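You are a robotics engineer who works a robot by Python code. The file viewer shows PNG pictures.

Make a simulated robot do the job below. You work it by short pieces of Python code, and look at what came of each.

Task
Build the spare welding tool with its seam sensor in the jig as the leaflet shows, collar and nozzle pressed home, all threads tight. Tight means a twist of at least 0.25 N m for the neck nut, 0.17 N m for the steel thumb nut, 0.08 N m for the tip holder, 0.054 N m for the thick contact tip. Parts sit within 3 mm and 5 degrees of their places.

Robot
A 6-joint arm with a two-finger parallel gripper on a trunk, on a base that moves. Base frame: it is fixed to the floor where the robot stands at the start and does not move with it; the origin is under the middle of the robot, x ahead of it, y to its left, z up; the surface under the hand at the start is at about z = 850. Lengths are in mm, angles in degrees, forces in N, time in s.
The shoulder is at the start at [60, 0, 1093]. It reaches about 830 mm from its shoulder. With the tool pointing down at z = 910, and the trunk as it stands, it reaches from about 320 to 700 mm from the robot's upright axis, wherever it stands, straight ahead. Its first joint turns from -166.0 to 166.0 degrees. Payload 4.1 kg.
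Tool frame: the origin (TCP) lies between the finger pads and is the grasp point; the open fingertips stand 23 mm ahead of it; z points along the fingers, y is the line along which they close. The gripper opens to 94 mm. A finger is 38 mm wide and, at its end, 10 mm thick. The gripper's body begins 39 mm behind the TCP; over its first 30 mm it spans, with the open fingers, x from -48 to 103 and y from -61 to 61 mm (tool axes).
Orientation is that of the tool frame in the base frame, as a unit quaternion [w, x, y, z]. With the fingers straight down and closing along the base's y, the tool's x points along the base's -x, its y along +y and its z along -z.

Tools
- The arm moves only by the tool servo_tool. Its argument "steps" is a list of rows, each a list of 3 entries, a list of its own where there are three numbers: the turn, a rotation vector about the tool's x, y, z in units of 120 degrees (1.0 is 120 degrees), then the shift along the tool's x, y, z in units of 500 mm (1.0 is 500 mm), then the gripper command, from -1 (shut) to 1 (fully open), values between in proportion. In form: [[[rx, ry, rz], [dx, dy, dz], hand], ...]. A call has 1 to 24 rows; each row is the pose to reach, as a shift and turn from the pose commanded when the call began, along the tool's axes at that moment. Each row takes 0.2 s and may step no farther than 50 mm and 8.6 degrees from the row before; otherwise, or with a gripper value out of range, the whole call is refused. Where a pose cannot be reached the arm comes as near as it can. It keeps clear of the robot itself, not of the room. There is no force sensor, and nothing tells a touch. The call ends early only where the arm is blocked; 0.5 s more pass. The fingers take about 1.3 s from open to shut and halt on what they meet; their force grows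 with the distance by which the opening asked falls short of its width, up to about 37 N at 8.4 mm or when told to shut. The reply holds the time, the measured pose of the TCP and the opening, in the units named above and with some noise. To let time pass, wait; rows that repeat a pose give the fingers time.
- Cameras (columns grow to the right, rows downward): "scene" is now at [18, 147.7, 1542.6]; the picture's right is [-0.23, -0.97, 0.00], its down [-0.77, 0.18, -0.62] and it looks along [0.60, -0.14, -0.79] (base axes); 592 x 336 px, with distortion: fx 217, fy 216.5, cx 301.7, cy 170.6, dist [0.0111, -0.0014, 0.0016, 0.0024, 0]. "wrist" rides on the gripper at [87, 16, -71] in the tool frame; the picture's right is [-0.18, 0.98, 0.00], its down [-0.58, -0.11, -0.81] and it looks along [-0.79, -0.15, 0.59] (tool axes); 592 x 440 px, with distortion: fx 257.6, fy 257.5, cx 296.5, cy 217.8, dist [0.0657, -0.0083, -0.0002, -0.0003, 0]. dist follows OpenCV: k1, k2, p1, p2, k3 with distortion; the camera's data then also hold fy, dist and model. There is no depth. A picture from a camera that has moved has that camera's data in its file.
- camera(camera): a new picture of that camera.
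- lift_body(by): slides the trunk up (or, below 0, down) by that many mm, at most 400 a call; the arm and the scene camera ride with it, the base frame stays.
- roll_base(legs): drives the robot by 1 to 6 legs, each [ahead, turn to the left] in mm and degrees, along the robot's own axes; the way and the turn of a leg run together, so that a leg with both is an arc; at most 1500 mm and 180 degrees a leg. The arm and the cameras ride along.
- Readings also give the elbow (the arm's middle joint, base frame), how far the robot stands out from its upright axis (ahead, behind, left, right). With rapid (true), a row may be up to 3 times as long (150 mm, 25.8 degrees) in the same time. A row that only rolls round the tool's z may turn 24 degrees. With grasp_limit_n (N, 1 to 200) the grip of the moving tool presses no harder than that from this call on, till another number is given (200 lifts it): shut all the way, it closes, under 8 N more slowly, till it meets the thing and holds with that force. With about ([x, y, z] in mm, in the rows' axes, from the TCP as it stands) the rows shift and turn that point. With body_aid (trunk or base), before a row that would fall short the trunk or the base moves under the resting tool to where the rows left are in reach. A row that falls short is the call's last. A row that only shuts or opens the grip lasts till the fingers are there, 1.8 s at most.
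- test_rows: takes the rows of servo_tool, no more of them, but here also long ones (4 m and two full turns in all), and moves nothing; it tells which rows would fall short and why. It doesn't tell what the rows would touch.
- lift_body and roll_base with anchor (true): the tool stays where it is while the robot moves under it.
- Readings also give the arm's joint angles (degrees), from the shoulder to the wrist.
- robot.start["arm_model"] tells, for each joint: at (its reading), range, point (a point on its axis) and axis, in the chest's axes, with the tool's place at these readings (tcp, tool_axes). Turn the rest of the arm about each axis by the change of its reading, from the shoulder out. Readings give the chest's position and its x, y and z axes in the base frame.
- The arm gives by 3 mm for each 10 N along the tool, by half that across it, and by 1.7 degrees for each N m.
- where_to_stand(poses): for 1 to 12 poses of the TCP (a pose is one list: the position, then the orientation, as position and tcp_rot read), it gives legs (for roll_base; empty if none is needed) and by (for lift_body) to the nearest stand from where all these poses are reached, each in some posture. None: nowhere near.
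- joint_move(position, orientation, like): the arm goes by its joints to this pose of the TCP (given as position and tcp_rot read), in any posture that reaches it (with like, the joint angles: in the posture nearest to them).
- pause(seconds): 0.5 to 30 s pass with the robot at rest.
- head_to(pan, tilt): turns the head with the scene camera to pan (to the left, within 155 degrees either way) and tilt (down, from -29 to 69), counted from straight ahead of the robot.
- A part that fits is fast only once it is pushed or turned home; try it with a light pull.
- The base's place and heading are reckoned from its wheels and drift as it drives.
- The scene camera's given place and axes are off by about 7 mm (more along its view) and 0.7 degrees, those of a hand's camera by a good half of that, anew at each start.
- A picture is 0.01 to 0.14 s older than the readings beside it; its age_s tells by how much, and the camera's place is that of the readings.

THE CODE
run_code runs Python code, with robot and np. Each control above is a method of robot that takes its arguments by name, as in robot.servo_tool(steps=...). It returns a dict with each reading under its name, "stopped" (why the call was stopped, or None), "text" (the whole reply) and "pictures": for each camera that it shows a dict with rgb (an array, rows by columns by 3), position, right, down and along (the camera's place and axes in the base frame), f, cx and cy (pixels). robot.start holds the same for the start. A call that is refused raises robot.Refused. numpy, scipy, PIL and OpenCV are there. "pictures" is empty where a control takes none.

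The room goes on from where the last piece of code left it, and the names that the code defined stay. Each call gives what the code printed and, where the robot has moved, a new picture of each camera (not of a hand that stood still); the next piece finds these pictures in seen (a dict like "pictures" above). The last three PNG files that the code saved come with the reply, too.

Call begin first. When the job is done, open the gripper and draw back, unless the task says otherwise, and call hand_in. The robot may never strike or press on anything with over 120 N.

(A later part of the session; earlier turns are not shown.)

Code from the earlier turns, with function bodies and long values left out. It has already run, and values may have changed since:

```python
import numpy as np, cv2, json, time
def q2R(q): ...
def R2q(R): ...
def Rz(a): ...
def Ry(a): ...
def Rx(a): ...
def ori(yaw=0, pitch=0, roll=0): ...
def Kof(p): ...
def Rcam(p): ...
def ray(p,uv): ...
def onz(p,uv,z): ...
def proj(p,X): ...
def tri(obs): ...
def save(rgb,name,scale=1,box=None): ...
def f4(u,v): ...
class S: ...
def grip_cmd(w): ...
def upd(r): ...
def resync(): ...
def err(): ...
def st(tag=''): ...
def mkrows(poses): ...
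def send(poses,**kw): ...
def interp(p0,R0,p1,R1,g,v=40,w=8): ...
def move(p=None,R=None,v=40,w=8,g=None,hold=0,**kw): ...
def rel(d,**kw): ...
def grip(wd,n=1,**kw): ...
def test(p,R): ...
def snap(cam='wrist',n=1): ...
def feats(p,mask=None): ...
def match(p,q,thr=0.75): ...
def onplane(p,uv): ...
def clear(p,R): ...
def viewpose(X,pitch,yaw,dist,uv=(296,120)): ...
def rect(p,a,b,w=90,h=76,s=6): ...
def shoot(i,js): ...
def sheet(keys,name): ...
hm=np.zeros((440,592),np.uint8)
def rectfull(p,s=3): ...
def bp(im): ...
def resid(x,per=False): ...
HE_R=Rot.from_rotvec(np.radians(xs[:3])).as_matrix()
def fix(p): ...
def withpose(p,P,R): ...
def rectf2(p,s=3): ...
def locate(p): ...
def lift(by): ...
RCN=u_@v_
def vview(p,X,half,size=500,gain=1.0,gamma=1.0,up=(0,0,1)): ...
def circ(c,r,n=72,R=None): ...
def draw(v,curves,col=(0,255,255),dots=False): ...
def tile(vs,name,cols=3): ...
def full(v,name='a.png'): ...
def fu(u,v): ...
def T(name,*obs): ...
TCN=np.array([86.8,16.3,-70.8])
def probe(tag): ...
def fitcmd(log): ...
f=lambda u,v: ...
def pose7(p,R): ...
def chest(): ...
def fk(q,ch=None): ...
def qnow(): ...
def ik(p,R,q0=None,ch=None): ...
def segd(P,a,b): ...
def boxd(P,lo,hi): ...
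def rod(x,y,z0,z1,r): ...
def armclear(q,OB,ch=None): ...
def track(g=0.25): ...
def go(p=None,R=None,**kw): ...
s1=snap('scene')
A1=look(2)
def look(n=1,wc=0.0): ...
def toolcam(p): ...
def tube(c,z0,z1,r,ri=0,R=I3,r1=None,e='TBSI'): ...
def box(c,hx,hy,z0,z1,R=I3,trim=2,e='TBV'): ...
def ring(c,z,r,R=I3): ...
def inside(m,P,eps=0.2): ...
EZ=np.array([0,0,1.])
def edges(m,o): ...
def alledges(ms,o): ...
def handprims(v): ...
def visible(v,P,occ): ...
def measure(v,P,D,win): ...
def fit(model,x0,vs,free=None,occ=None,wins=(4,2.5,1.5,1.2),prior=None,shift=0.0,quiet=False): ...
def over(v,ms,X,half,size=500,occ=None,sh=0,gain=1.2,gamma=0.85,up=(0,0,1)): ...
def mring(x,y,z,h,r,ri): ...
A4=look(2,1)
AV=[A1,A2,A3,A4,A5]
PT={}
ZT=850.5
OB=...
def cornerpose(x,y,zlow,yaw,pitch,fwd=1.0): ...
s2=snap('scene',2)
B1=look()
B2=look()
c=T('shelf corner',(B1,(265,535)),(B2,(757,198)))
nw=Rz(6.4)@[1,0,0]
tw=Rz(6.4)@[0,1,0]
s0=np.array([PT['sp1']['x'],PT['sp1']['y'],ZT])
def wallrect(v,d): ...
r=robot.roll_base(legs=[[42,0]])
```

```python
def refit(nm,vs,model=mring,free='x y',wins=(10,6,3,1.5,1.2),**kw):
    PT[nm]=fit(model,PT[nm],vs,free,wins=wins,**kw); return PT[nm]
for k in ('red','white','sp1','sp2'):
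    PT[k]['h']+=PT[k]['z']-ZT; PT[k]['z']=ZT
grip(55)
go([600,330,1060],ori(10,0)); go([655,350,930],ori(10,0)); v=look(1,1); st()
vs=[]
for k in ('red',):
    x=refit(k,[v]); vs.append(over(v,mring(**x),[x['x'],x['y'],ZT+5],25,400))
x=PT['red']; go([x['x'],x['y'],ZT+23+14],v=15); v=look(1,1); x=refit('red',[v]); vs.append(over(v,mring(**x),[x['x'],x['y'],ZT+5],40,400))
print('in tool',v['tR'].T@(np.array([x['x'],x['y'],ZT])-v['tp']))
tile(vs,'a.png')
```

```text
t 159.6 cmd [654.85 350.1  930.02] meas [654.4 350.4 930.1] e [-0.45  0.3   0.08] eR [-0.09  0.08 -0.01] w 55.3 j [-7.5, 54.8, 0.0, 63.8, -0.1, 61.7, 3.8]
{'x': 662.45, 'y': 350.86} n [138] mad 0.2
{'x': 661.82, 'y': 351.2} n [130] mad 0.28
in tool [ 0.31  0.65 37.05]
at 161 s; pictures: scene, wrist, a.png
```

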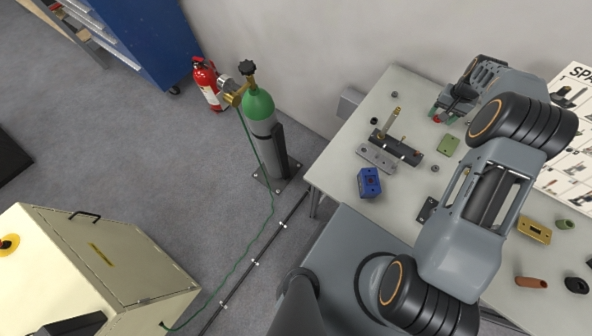

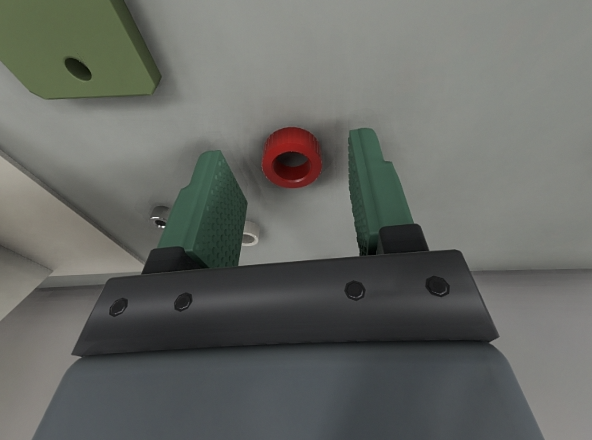

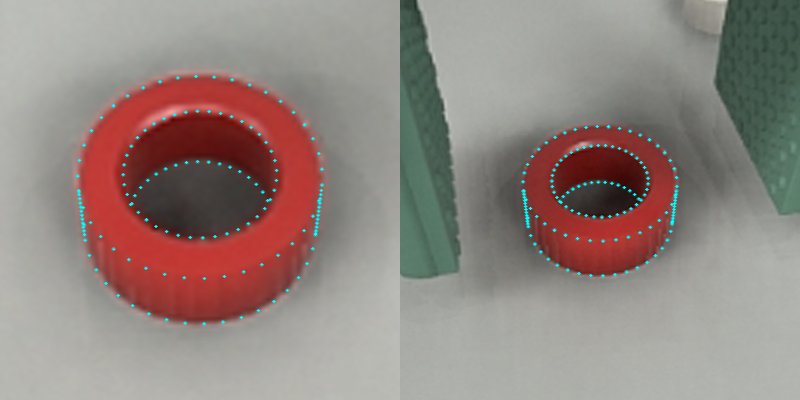

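```python
def shut(F=15):
    r=send([(S.p,S.R,-1.0)],grasp_limit_n=F); w0=S.w
    r=send([(S.p,S.R,-1.0)]*3); return S.w
FLIP=np.diag([-1,1,-1.])   # part frame (z up) seen in the tool frame for a vertical grip
def mheld(x,y,z,h,r,ri,a=0,b=0): return [tube([x,y,z],0,h,r,ri,R=Rx(a)@Ry(b)@FLIP,e='TBSIJ')]
grip(42); move([x['x'],x['y'],ZT+23+2],v=6); st()
print(shut(15)); st()
rel([0,0,30],v=15); v=look(); tv=toolcam(v); st()
h=fit(mheld,dict(x=0,y=0,z=25,h=x['h'],r=x['r'],ri=x['ri']),[tv],'x y')
h2=fit(mheld,h,[tv],'x y z')
tile([over(tv,mheld(**h),[0,0,20],30,600,up=(0,0,-1))],'a.png')
```

```text
t 162.1 cmd [661.82 351.2  875.5 ] meas [661.8 351.4 874.6] e [-0.02  0.2  -0.9 ] eR [-0.07  0.06 -0.01] w 42.5 j [-7.4, 62.0, 0.0, 60.0, -0.1, 58.1, 3.7]
28.5
 t 164.4 cmd [661.82 351.2  875.5 ] meas [661.4 351.4 874.6] e [-0.42  0.2  -0.9 ] eR [-0.07  0.06 -0.01] w 28.5 j [-7.4, 61.9, 0.0, 60.2, -0.1, 58.1, 3.7]
 t 165.2 cmd [661.82 351.2  905.5 ] meas [660.8 350.2 906.6] e [-1.02 -1.    1.1 ] eR [-0.07  0.06 -0.01] w 28.5 j [-7.4, 58.6, 0.0, 61.0, -0.1, 60.5, 3.7]
{'x': 1.34, 'y': 0.26} n [108] mad 0.32
{'x': 1.44, 'y': 0.29, 'z': 24.86} n [108] mad 0.33
at 165 s; pictures: scene, wrist, a.png
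```

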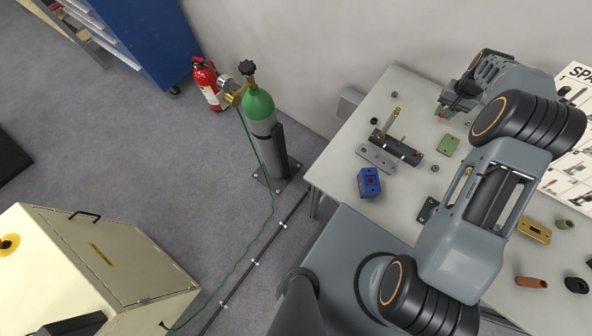

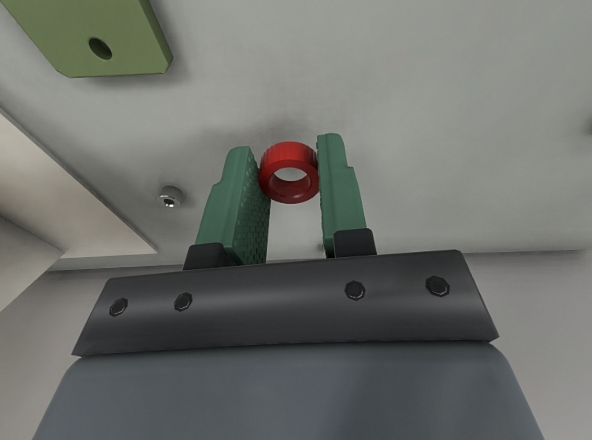

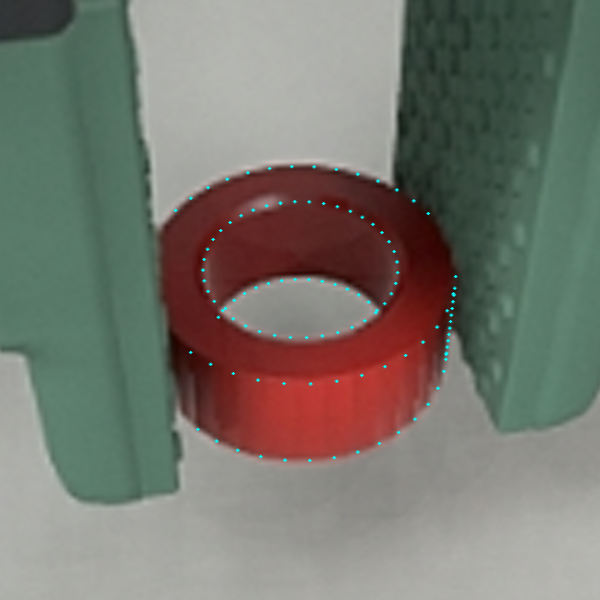

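```python
def chk(p,R,q0=None):
    q,e=ik(np.asarray(p,float),R,q0); c=armclear(q,OB); k=min(c,key=c.get); return round(e,1),k,c[k]
def release(wd,n=3):
    send([(S.p,S.R,grip_cmd(wd))]); send([(S.p,S.R,grip_cmd(wd))]*n)
print(chk([575,390,875],ori(10,0)))
go([575,390,905]); move([575,390,ZT+25],v=8); release(42); rel([0,0,40],v=15); PT['red'].update(x=575-1.3,y=390)
v=look(1,1); refit('red',[v]); vs=[over(v,mring(**PT['red']),[575,390,ZT+5],40,400)]
def gpose(nm,yaw,pitch,zlow,fwd=2.0):
    x=PT[nm]
    if pitch==0: return np.array([x['x'],x['y'],zlow+23]),ori(yaw,0)
    return cornerpose(x['x'],x['y'],zlow,yaw,pitch,fwd)
for nm,yaw,pit,fwd in (('white',9,0,0),('white',9,6,12),('sp2',5,0,0),('sp1',6.4,30,4),('sp1',6.4,34,4)):
    p,R=gpose(nm,yaw,pit,ZT+1.5,fwd); print(nm,pit,p,chk(p,R),ik(p,R)[0],test(p,R)[:40])
tile(vs,'a.png')
```

```text
(0.0, 'liner', (0, 'cam'))
{'x': 573.66, 'y': 389.7} n [137] mad 0.3
white 0 [731.   315.96 875.  ] (3.3, 'sock', (56, 'up')) [-2.99 86.31 12.79  0.01 80.26  0.25] would fall short: row 1 (row 1: the arm 
white 6 [735.44 316.66 876.86] (0.0, 'sock', (96, 'up')) [-3.   76.08 32.46 -0.02 65.45  0.26] every row is in reach
sp2 0 [712.45 264.07 875.  ] (0.0, 'sock', (108, 'up')) [ 1.39 71.53 41.47  0.01 67.   -0.13] every row is in reach
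sp1 30 [787.04 383.89 881.42] (0.0, 'neck', (93, 'fore')) [-8.61 75.82 36.13 -6.78 38.5  12.67] every row is in reach
sp1 34 [784.99 383.66 881.69] (0.0, 'neck', (98, 'fore')) [-8.78 71.97 44.82 -9.7  29.86 15.61] every row is in reach
at 170 s; pictures: scene, wrist, a.png
```

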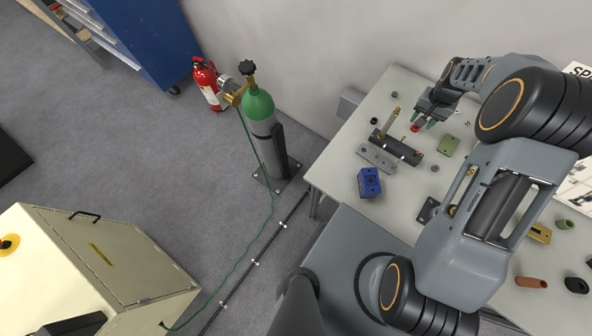

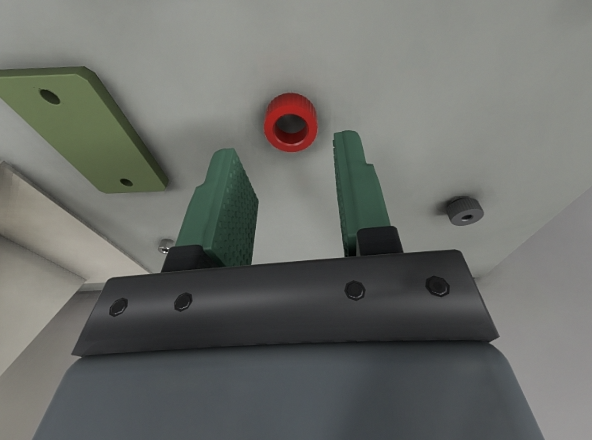

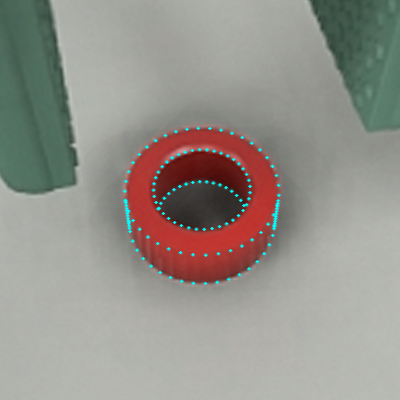

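```python
c0=T('leaf corner',(A1,(1250,667)),(A4,(1266,303)))
def planeof(v,a,b):
    o,d1=ray(v,fu(*a)); _,d2=ray(v,fu(*b)); n=np.cross(d1,d2); return n/np.linalg.norm(n)
dl=np.cross(planeof(A1,(1250,667),(1190,140)),planeof(A4,(1266,303),(1192,140))); dl/=np.linalg.norm(dl)*np.sign(dl[2]); print(dl)
dl=np.array([0.49,0.05,0.87]); el=Rz(5.5)@[0,-1,0]
OB['leaf']=np.array([np.r_[c0+dl*s+el*t,3] for s in np.arange(0,312,8) for t in list(range(0,60,10))+list(range(60,430,20))])
OB['wall']=np.array([np.r_[s0+nw*36+tw*a+EZ*b,0] for a in range(-200,260,15) for b in range(0,400,15)])
for nm,yaw,pit,fwd in (('white',9,6,12),('white',0,8,10),('sp2',-60,15,5),('sp2',-80,20,5),('sp2',-45,20,5),('sp1',6.4,33,4)):
    p,R=gpose(nm,yaw,pit,ZT+1.5,fwd); q,e=ik(p,R); c=armclear(q,OB); print(nm,yaw,pit,p,round(e,1),q,c['leaf'],c['wall'],c['neck'],test(p,R)[:40])
```

```text
leaf corner [606.98 200.16 854.83] [0.1 0.1]
[ 0.55 -0.    0.83]
white 9 6 [735.44 316.66 876.86] 0.0 [-3.   76.08 32.46 -0.02 65.45  0.26] (36, 'body') (48, 'body') (131, 'fore') every row is in reach
white 0 8 [736.61 315.96 877.42] 0.0 [-3.26 73.84 36.86 -1.5  61.42 10.15] (41, 'body') (44, 'body') (133, 'fore') every row is in reach
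sp2 -60 15 [716.15 257.67 879.13] 0.0 [ -1.85  66.93  50.79 -16.51  57.66  76.41] (-3, 'body') (46, 'body') (154, 'fore') every row is in reach
sp2 -80 20 [713.31 259.16 880.11] 0.0 [ -3.66  71.25  43.   -21.76  67.26  98.68] (10, 'body') (56, 'body') (135, 'fore') every row is in reach
sp2 -45 20 [715.97 260.55 880.11] 0.0 [ -2.69  62.66  59.86 -22.    47.55  67.49] (-3, 'body') (49, 'body') (154, 'fore') every row is in reach
sp1 6.4 33 [785.5  383.71 881.64] 0.0 [-8.74 72.78 42.92 -8.85 31.9  14.76] (104, 'fore') (18, 'body') (97, 'fore') every row is in reach
at 170 s; pictures: scene, wrist
```

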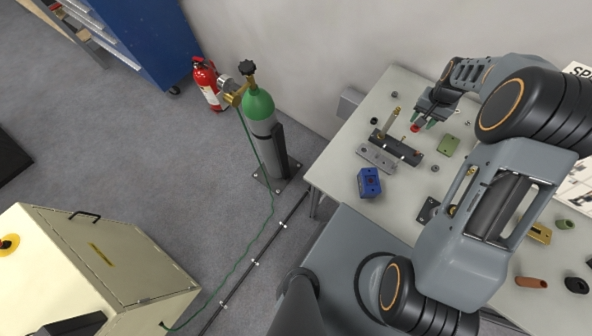

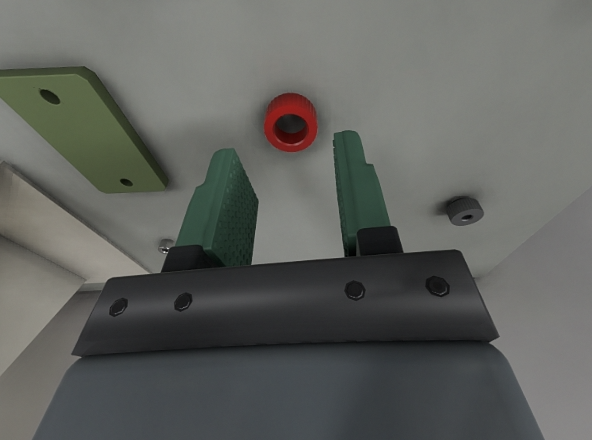

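```python
lib5=r'''
def pathclear(p,R,skip=(),fingers=True):
    q=qnow(); worst=(999,'',''); 
    for pp,RR,_ in interp(S.p,S.R,p,R,0,v=15,w=6):
        q,e=ik(pp,RR,q)
        if e>1.5: return (-999,'ik',q.round(0).tolist())
        O={k:v for k,v in OB.items() if k not in skip}; c=armclear(q,O)
        for k,(d,n) in c.items():
            if d<worst[0]: worst=(d,k,n)
            if fingers:
                L=(O[k][:,:3]-pp)@RR; d=round(float((boxd(L,(-19,-S.w/2-14,-40),(19,S.w/2+14,23))-O[k][:,3]).min()))
                if d<worst[0]: worst=(d,k,'finger')
    return worst
def sgo(p=None,R=None,m=8,skip=(),fingers=True,tr=True,**kw):
    p=S.p if p is None else np.asarray(p,float); R=S.R if R is None else R
    c=pathclear(p,R,skip,fingers)
    if c[0]<m: raise RuntimeError('path not clear %s to %s'%(c,p))
    return (go if tr else move)(p,R,**kw)
def up(z,**kw): return sgo([S.p[0],S.p[1],z],**kw)
'''
open('lib5.py','w').write(lib5); exec(lib5)
def fetch(nm,yaw,pit,fwd,op,F=12,model=mring,zl=1.5,m=8):
    p,R=gpose(nm,yaw,pit,ZT+zl,fwd); grip(op)
    sgo(p+[0,0,40],R,m=m); refit(nm,[look(1,1)],model)
    p,R=gpose(nm,yaw,pit,ZT+zl,fwd); sgo(p+[0,0,PT[nm]['h']+2],R,v=15,m=m); v=look(1,1); x=refit(nm,[v],model,wins=(4,2,1.2))
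    VS.append(over(v,model(**x),[x['x'],x['y'],ZT+5],30,400))
    p,R=gpose(nm,yaw,pit,ZT+zl,fwd); move(p,R,v=5); print('width',shut(F)); rel([0,0,30],v=10); v=look()
    VS.append(over(v,model(**{**x,'z':ZT+30}),[x['x'],x['y'],ZT+35],30,400)); print('width',S.w)
def setdown(nm,x,y,yaw,pit,fwd,op,model=mring,zl=1.5):
    PT[nm].update(x=x,y=y); p,R=gpose(nm,yaw,pit,ZT+zl,fwd)
    sgo(p+[0,0,30],R); move(p,R,v=6); release(op); rel([0,0,30],v=10); v=look(1,1); x=refit(nm,[v],model)
    VS.append(over(v,model(**x),[x['x'],x['y'],ZT+5],30,400))
VS=[]
sgo([640,360,930]); fetch('white',5,8,10,34)
tile(VS,'a.png')
```

```text
{'x': 732.31, 'y': 316.59} n [137] mad 0.2
{'x': 731.37, 'y': 316.62} n [133] mad 0.31
width 17.7
width 17.7
at 178 s; pictures: scene, wrist, a.png
```

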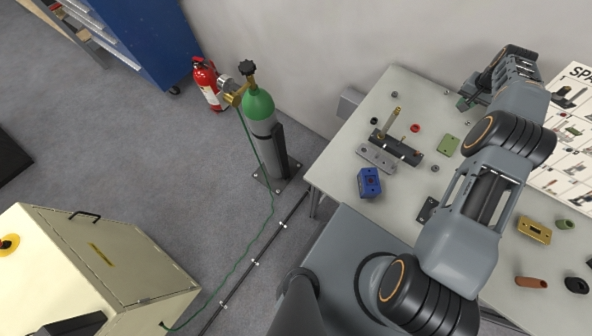

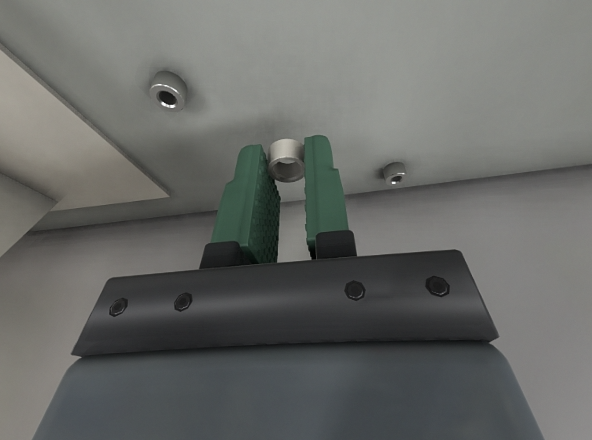

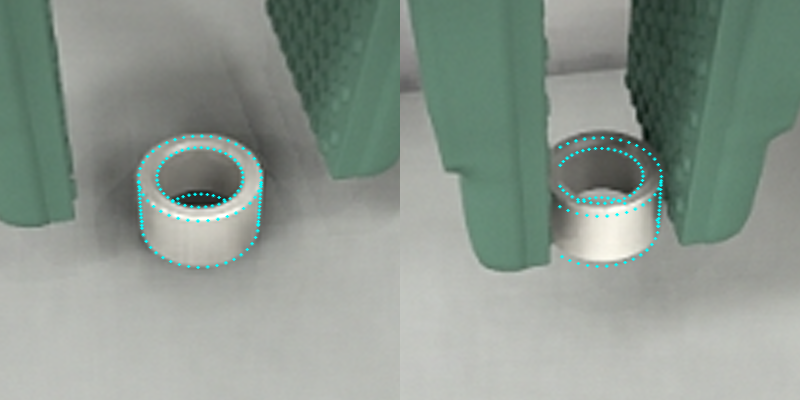

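```python
VS=[]
sgo([600,300,930]); sgo([530,200,930]); setdown('white',545,115,5,8,10,34)
sgo([530,200,940]); sgo([600,300,960]); sgo([660,330,950],ori(-85,28))
fetch('sp2',-85,28,3,28)
tile(VS,'a.png')
```

```text
{'x': 545.42, 'y': 115.64} n [137] mad 0.2
{'x': 714.04, 'y': 264.54} n [123] mad 0.21
{'x': 714.21, 'y': 264.29} n [124] mad 0.26
width 13.2
width 13.2
at 198 s; pictures: scene, wrist, a.png
```

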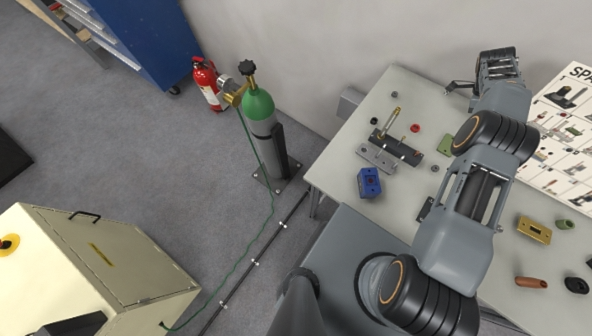

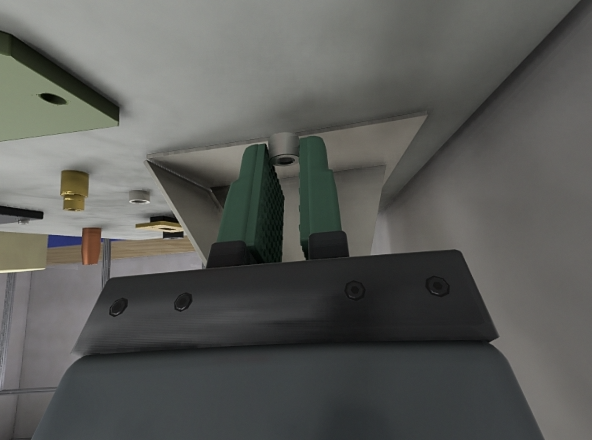

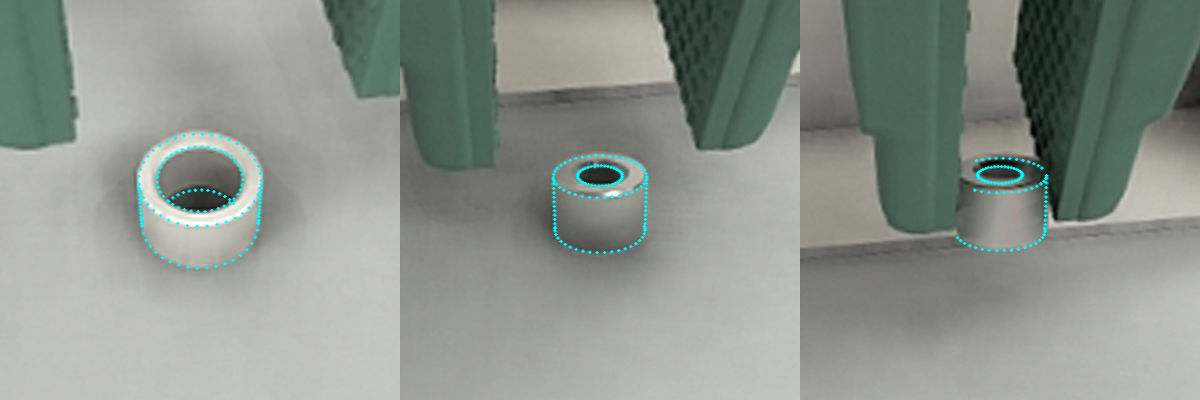

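```python
VS=[]
sgo([670,320,960]); sgo([580,280,1000],ori(0,28)); sgo([540,55,1000]); setdown('sp2',545,55,0,28,3,28)
sgo([540,55,1000]); sgo([580,280,1000]); 
p,R=gpose('sp1',6.4,33,ZT+1.5,4); sgo(p+[-30,-3,35],R); v=look(1,1); x=refit('sp1',[v]); VS.append(over(v,mring(**x),[x['x'],x['y'],ZT+5],50,400))
tile(VS,'a.png')
```

```text
{'x': 545.46, 'y': 54.94} n [115] mad 0.2
{'x': 785.84, 'y': 385.0} n [105] mad 0.18
at 213 s; pictures: scene, wrist, a.png
```

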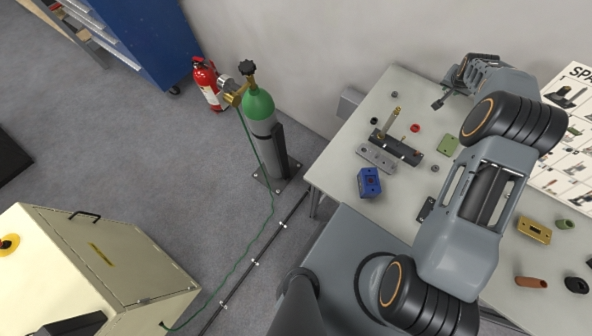

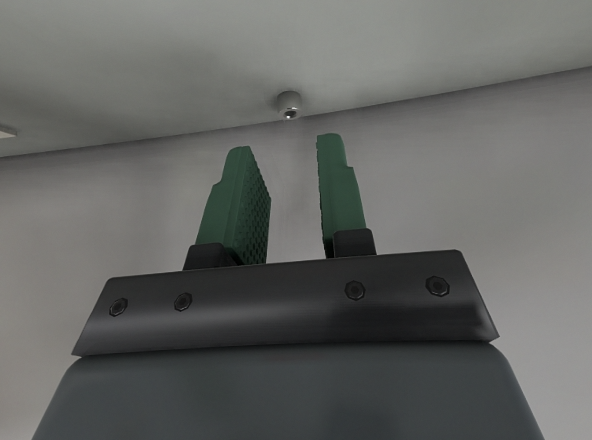

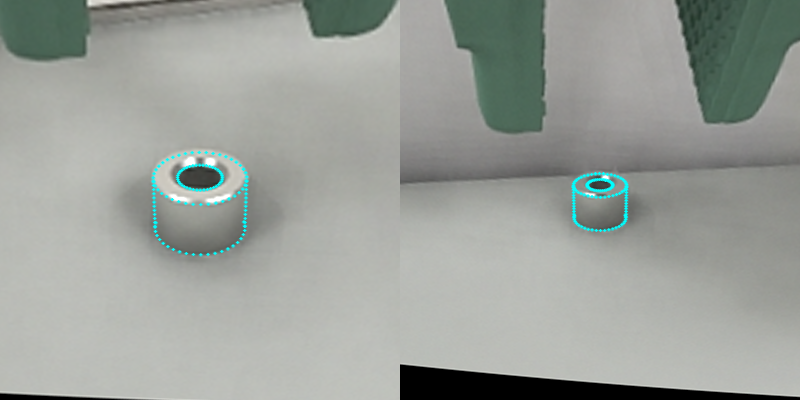

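```python
VS=[]
PT['sp1'].update(x=787,y=384.7)
p,R=gpose('sp1',6.4,33,ZT+1.2,4); sgo(p+[-8,-1,12],R,m=4,v=10); move(p,R,v=3); st(); v=look(); x=PT['sp1']; VS.append(over(v,mring(**x),[x['x'],x['y'],ZT+5],30,400))
print(shut(12)); rel([-10,0,30],v=8); v=look(); VS.append(vview(v,[x['x']-10,x['y'],ZT+35],30,400)); print(S.w)
if 11<S.w<15:
    sgo([580,280,1000]); sgo([495,110,1000],ori(-10,33)); setdown('sp1',495,105,-10,33,4,28,zl=1.2)
tile(VS,'a.png')
```

```text
t 215.4 cmd [786.41 384.63 881.34] meas [786.7 383.2 883.4] e [ 0.29 -1.43  2.06] eR [ 0.02  0.2  -0.05] w 28.3 j [-8.7, 73.3, 0.0, 41.9, -8.5, 32.5, 14.5]
13.3
13.3
Traceback (most recent call last):
  File "code38", line 7, in <module>
    sgo([580,280,1000]); sgo([495,110,1000],ori(-10,33)); setdown('sp1',495,105,-10,33,4,28,zl=1.2)
                                                          ~~~~~~~^^^^^^^^^^^^^^^^^^^^^^^^^^^^^^^^^^
  File "code35", line 32, in setdown
    sgo(p+[0,0,30],R); move(p,R,v=6); release(op); rel([0,0,30],v=10); v=look(1,1); x=refit(nm,[v],model)
    ~~~^^^^^^^^^^^^^^
RuntimeError: path not clear (-20, 'sock', 'cam') to [494.42 105.1  911.34]
at 222 s; pictures: scene, wrist
```

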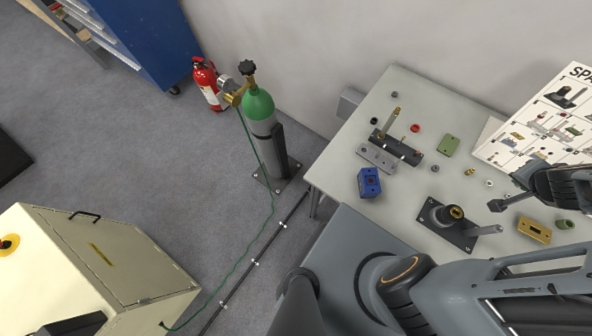

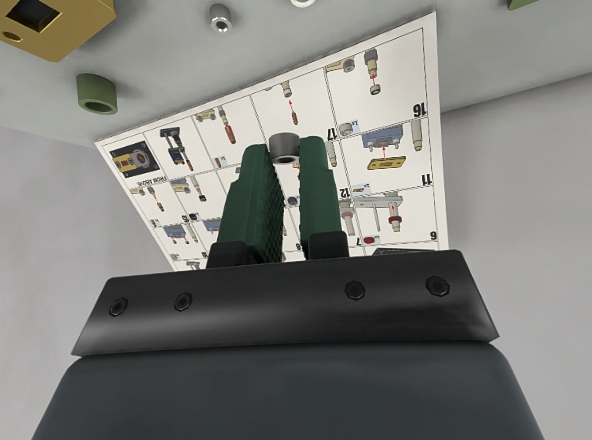

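```python
VS=[]
sgo([555,5,980],ori(-28,33)); setdown('sp1',562,0,-28,33,4,28,zl=1.2)
sgo([540,20,1000]); sgo([560,280,1080],ori(0,0)); grip(60)
sgo([620,440,1000],ori(0,0)); C1=look(1,1); 
sgo([640,510,960],ori(-20,5)); C2=look(1,1)
sgo([600,540,960],ori(-130,10)) if False else None
full(C1,'b.png'); full(C2,'c.png')
tile(VS,'a.png')
```

```text
{'x': 562.67, 'y': 0.52} n [107] mad 0.31
at 236 s; pictures: scene, wrist, b.png, c.png, a.png
```

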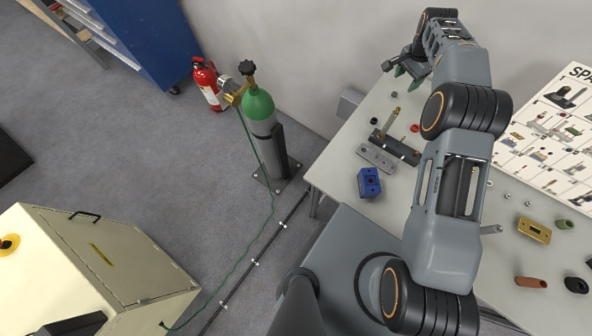

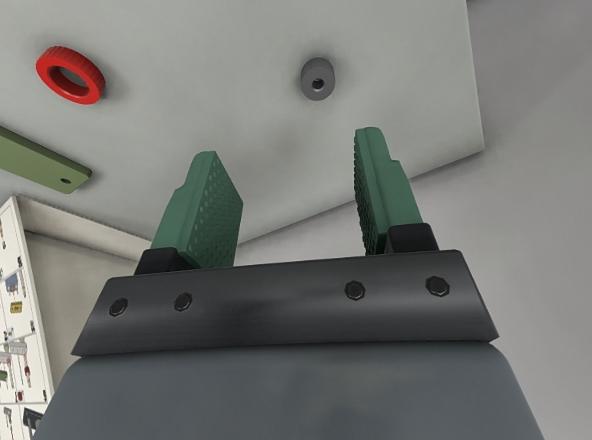

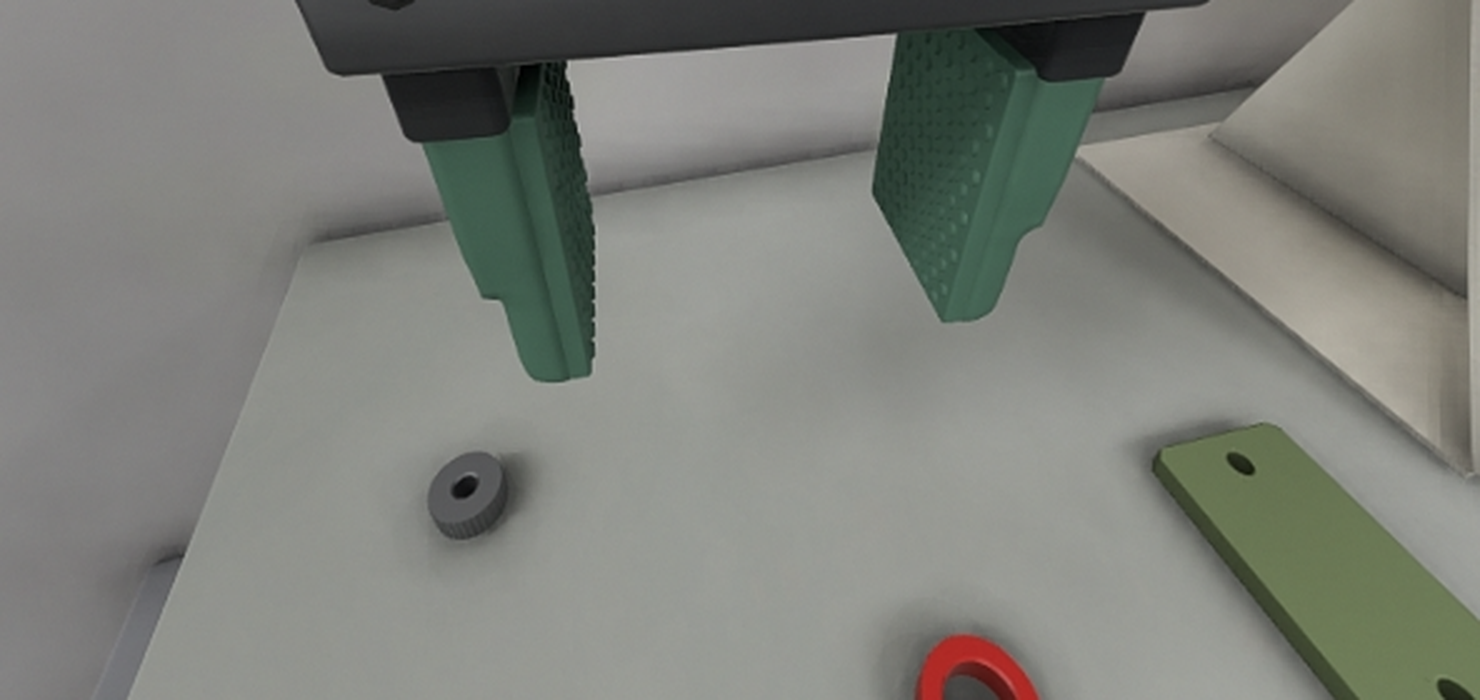

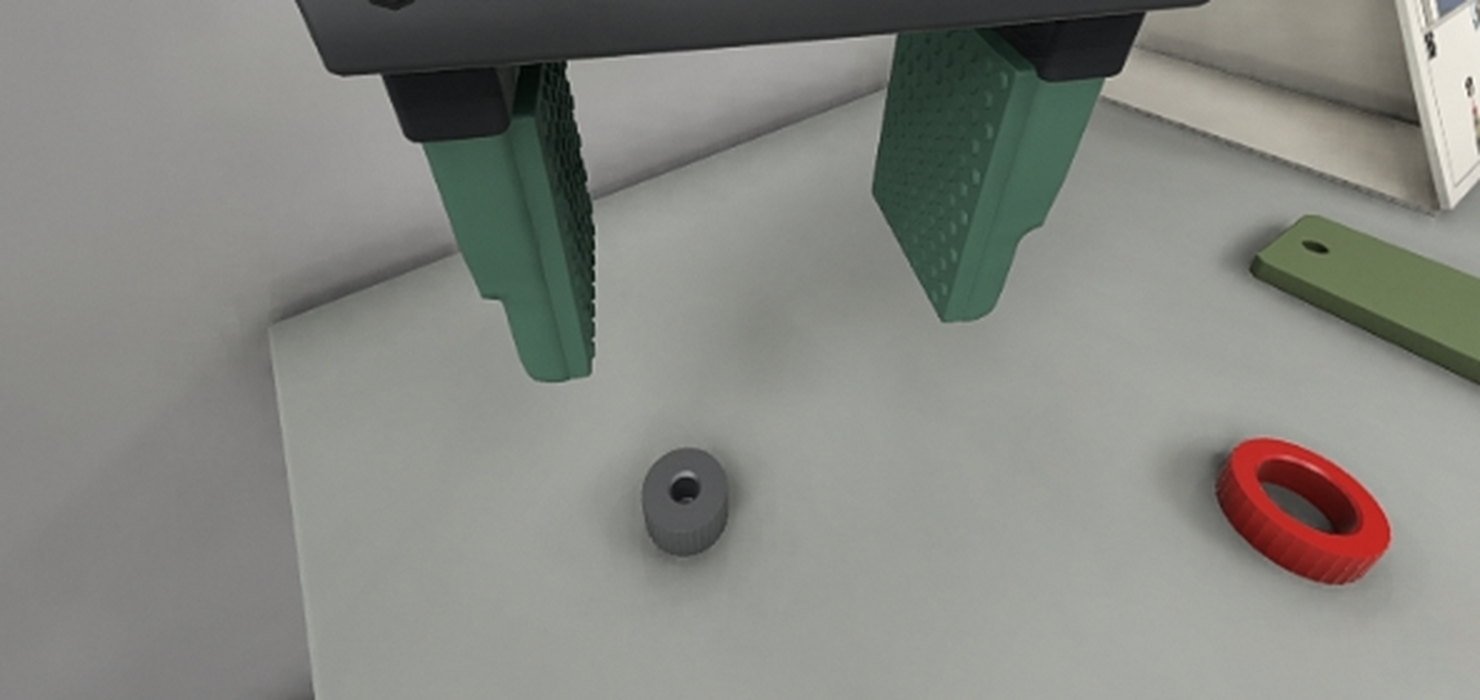

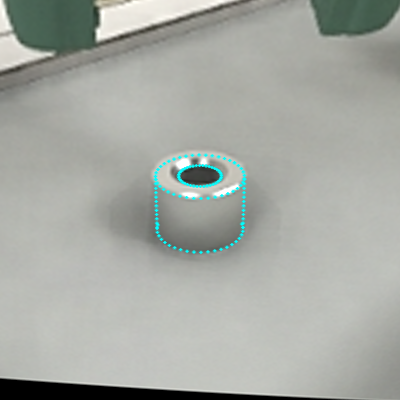

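```python
X=T('nut1',(C1,(465,487)),(C2,(685,489)))
sgo([650,520,910],ori(-35,30)); C3=look(2,1)
def mtn(x,y,z,h,r,ri,hb,rb): return [tube([x,y,z],hb,h,r,ri,e='TBSI'),tube([x,y,z],0,hb,rb,0,e='B')]
x=fit(mtn,dict(x=X[0],y=X[1],z=ZT,h=X[2]-ZT,r=11,ri=3.2,hb=4,rb=8),[C1,C2,C3],'x y h r ri hb',shift=0.5); PT['nut1']=x
tile([over(v,mtn(**x),[x['x'],x['y'],ZT+7],18,500,sh=S.sh[k]) for k,v in enumerate([C1,C2,C3])],'a.png')
```

```text
nut1 [651.68 524.32 863.34] [0.2 0.2]
{'x': 651.62, 'y': 524.27, 'h': 13.65, 'r': 10.92, 'ri': 3.9, 'hb': 3.25} n [125, 125, 135] mad 0.11 sh [[0.2, 0.0, 0.0], [-0.1, 0.2, -0.1], [-0.1, -0.2, 0.6]]
at 237 s; pictures: scene, wrist, a.png
```

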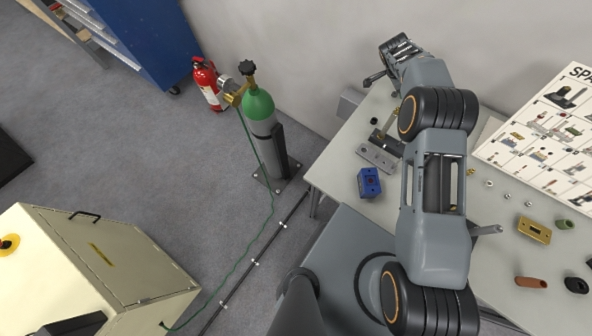

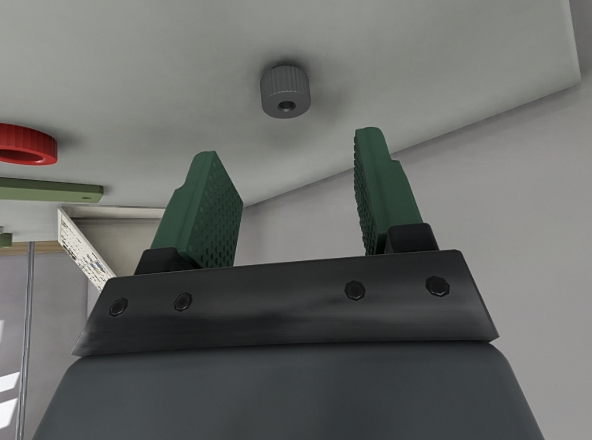

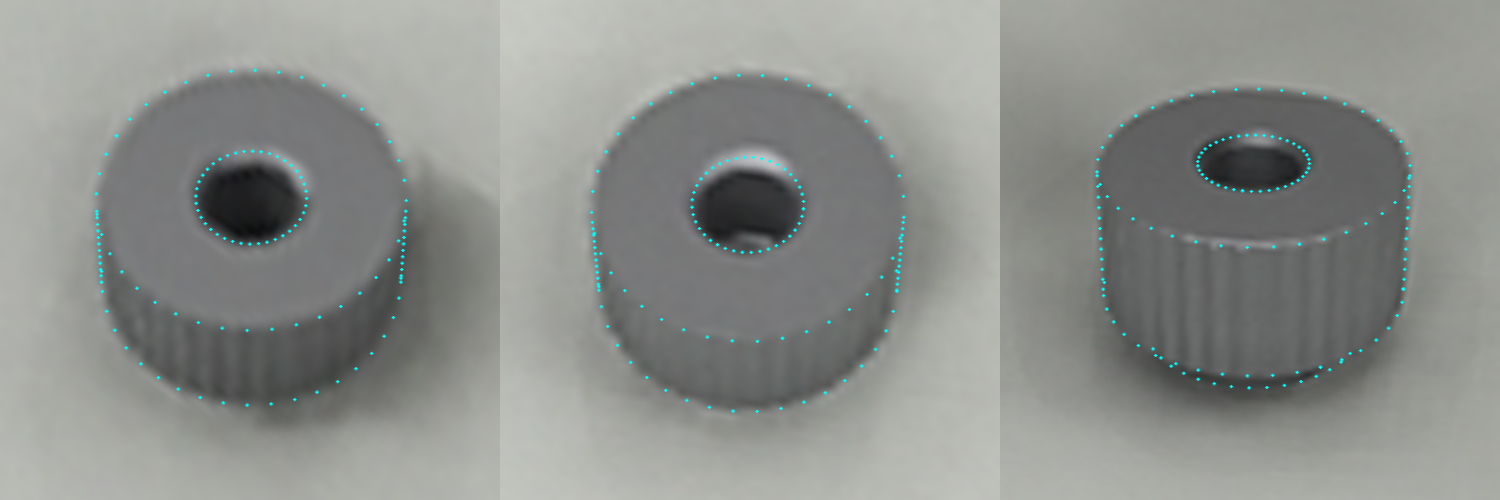

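```python
VS=[]
sgo([650,520,930],ori(0,8)); fetch('nut1',0,8,10,38,model=mtn,zl=2.5)
sgo([640,400,960]); sgo([560,280,1000]); sgo([505,70,1000],ori(10,8)); setdown('nut1',505,70,10,8,10,36,model=mtn,zl=2.5)
tile(VS,'a.png')
```

```text
{'x': 651.41, 'y': 525.41} n [121] mad 0.13
{'x': 651.98, 'y': 525.65} n [111] mad 0.15
width 21.3
width 21.3
{'x': 505.01, 'y': 71.03} n [124] mad 0.16
at 256 s; pictures: scene, wrist, a.png
```

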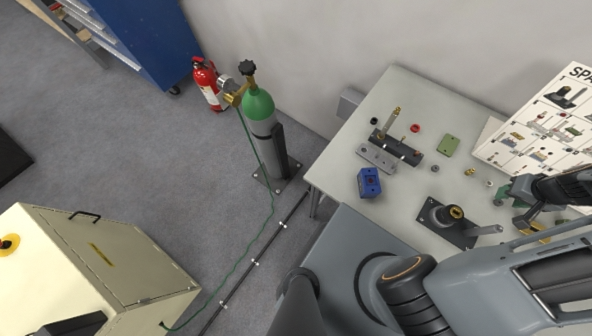

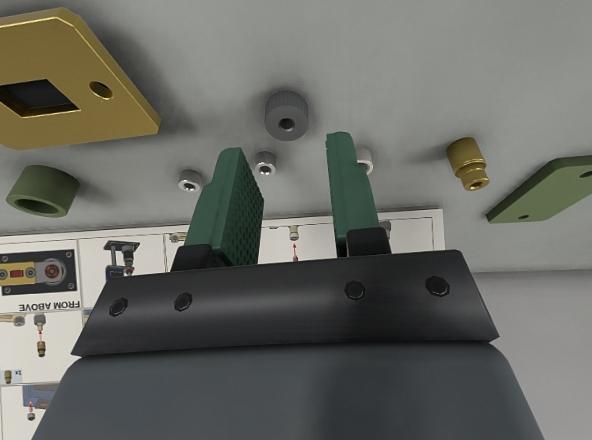

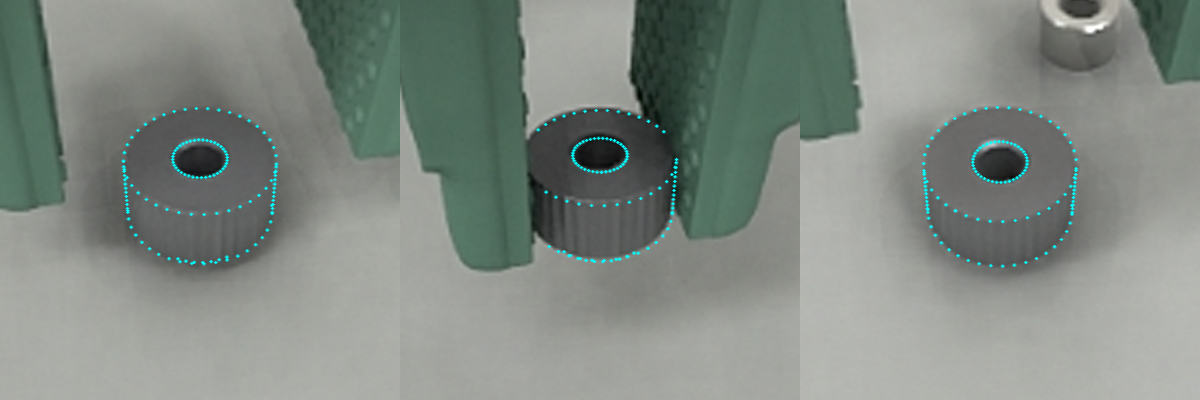

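```python
sgo([500,100,1100],ori(6,0)); sgo([450,200,1120])
J=np.array([347,177.])
for bx in (-55,-100,-150):
  for cz in (1085,):
    ch=(np.array([bx,204.5+(bx-21)*0.112,cz]),Rz(6.4)); print(bx,cz)
    q=np.array([0,20,110,0,0,0.]); 
    for yaw in range(-150,46,15):
        p,R=cornerpose(J[0],J[1],931.5,yaw,60,0)
        if yaw==-150: q=np.array([-15,30,100,-70,90,110.])
        q,e=ik(p,R,q,ch); c=armclear(q,{k:OB[k] for k in ('post','liner','stud','stud1')},ch); print('  ',yaw,q.round(0),round(e,1),min(c.values()))
```

```text
-55 1085
   -150 [ -0.  44.  96. -20.  97. 165.] 0.0 (53, 'body')
   -135 [ -5.  42. 101. -29.  92. 160.] 0.0 (56, 'body')
   -120 [ -9.  38. 108. -38.  86. 157.] 0.0 (49, 'cam')
   -105 [-13.  35. 115. -47.  79. 155.] 0.0 (29, 'cam')
   -90 [-16.  31. 124. -58.  72. 155.] 0.0 (24, 'cam')
   -75 [-17.  26. 132. -70.  65. 157.] 0.0 (46, 'cam')
   -60 [-18.  22. 141. -86.  60. 160.] 0.0 (68, 'body')
   -45 [ -16.   20.  147. -104.   56.  164.] 6.5 (79, 'body')
   -30 [ -12.   20.  147. -117.   52.  163.] 35.7 (58, 'body')
   -15 [  -3.   18.  147. -139.   42.  163.] 59.6 (30, 'body')
   0 [   5.   14.  147. -164.   32.  168.] 72.2 (16, 'body')
   15 [   4.   10.  147. -164.   24.  158.] 94.6 (26, 'body')
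   30 [   4.    5.  147. -164.   14.  147.] 122.3 (34, 'body')
   45 [   4.    1.  147. -164.    3.  133.] 149.9 (43, 'body')
-100 1085
   -150 [ -0.  51.  83. -21. 103. 163.] 0.0 (53, 'body')
   -135 [ -4.  48.  89. -29.  97. 157.] 0.0 (56, 'body')
   -120 [ -8.  44.  97. -38.  90. 153.] 0.0 (49, 'cam')
   -105 [-11.  40. 105. -47.  82. 151.] 0.0 (29, 'cam')
   -90 [-14.  35. 114. -58.  74. 150.] 0.0 (24, 'cam')
   -75 [-15.  31. 123. -70.  66. 152.] 0.0 (46, 'cam')
   -60 [-15.  27. 132. -86.  59. 155.] 0.0 (68, 'body')
   -45 [ -13.   23.  140. -105.   54.  161.] 0.0 (80, 'body')
   -30 [  -8.   20.  147. -129.   51.  168.] 0.0 (68, 'body')
   -15 [  -0.   19.  147. -152.   46.  171.] 19.9 (40, 'body')
   0 [   3.   17.  147. -164.   41.  170.] 39.0 (35, 'body')
   15 [   2.   14.  147. -164.   35.  162.] 75.0 (45, 'body')
   30 [   1.   10.  147. -164.   26.  151.] 112.1 (55, 'body')
   45 [   3.    7.  144. -164.   10.  137.] 146.5 (52, 'body')
-150 1085
   -150 [ -0.  59.  66. -22. 111. 160.] 0.0 (53, 'body')
   -135 [ -4.  56.  74. -30. 104. 153.] 0.0 (56, 'body')
   -120 [ -7.  51.  83. -39.  95. 148.] 0.0 (49, 'cam')
   -105 [-10.  46.  92. -48.  86. 145.] 0.0 (29, 'cam')
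   -90 [-12.  41. 102. -58.  76. 145.] 0.0 (24, 'cam')
   -75 [-14.  36. 112. -69.  67. 146.] 0.0 (46, 'cam')
   -60 [-13.  31. 122. -84.  59. 149.] 0.0 (68, 'body')
   -45 [ -11.   27.  130. -103.   52.  155.] 0.0 (80, 'body')
   -30 [  -6.   24.  137. -127.   47.  163.] 0.0 (68, 'body')
   -15 [   1.   22.  142. -154.   45.  172.] 0.0 (53, 'body')
   0 [   3.   21.  142. -164.   42.  170.] 28.6 (51, 'body')
   15 [   2.   19.  141. -164.   36.  162.] 70.1 (55, 'body')
   30 [   2.   16.  139. -164.   24.  151.] 109.4 (56, 'body')
   45 [   4.   14.  133. -164.    5.  135.] 143.7 (44, 'body')
at 259 s; pictures: scene, wrist
```

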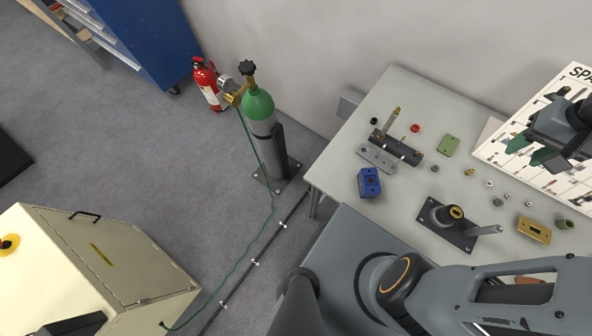

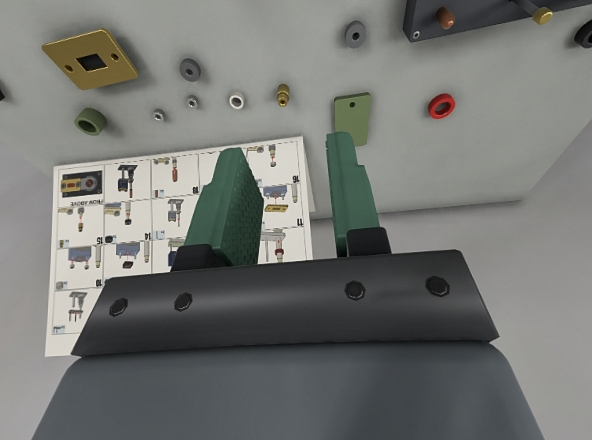

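```python
r=robot.roll_base(legs=[[-74,0]]); upd(r); resync(); print(r['stopped'],r['robot x, y, heading'],r['chest position'])
upd(robot.head_to(pan=-12,tilt=55)); grip(94)
JV=[]
RCt=RCN@HE_R
def vpose(X,yaw,pitch,dist,uv=(296,110)):
    R=ori(yaw,pitch); d=R@RCt@np.array([(uv[0]-296.5)/257.6,(uv[1]-217.8)/257.5,1]); d/=np.linalg.norm(d)
    return np.asarray(X,float)-d*dist-R@TCN,R
for X,yaw,pit,dist in (([350,160,930],6,0,225),([347,177,935],-40,10,185),([347,177,930],-90,10,190),([347,177,930],-90,45,180),([347,177,930],-135,25,190)):
    p,R=vpose(X,yaw,pit,dist,(296,90)); print(p,pathclear(p,R)); sgo(p,R); JV.append(look(2,1))
tile([vview(v,[350,160,925],85,530,1.3,0.8) for v in JV],'a.png')
```

```text
None [-50.7, 199.6, 6.1] [-49.9, 197.6, 1086.2]
[ 336.17  161.37 1059.64] (48, 'post', 'finger')
[ 337.32  184.36 1028.32] (39, 'post', 'finger')
[ 346.84  192.12 1027.31] (40, 'sock', 'finger')
[345.99 235.75 997.9 ] (12, 'stud', 'cam')
[ 375.02  205.25 1020.08] (20, 'stud', 'cam')
at 271 s; pictures: scene, wrist, a.png
```

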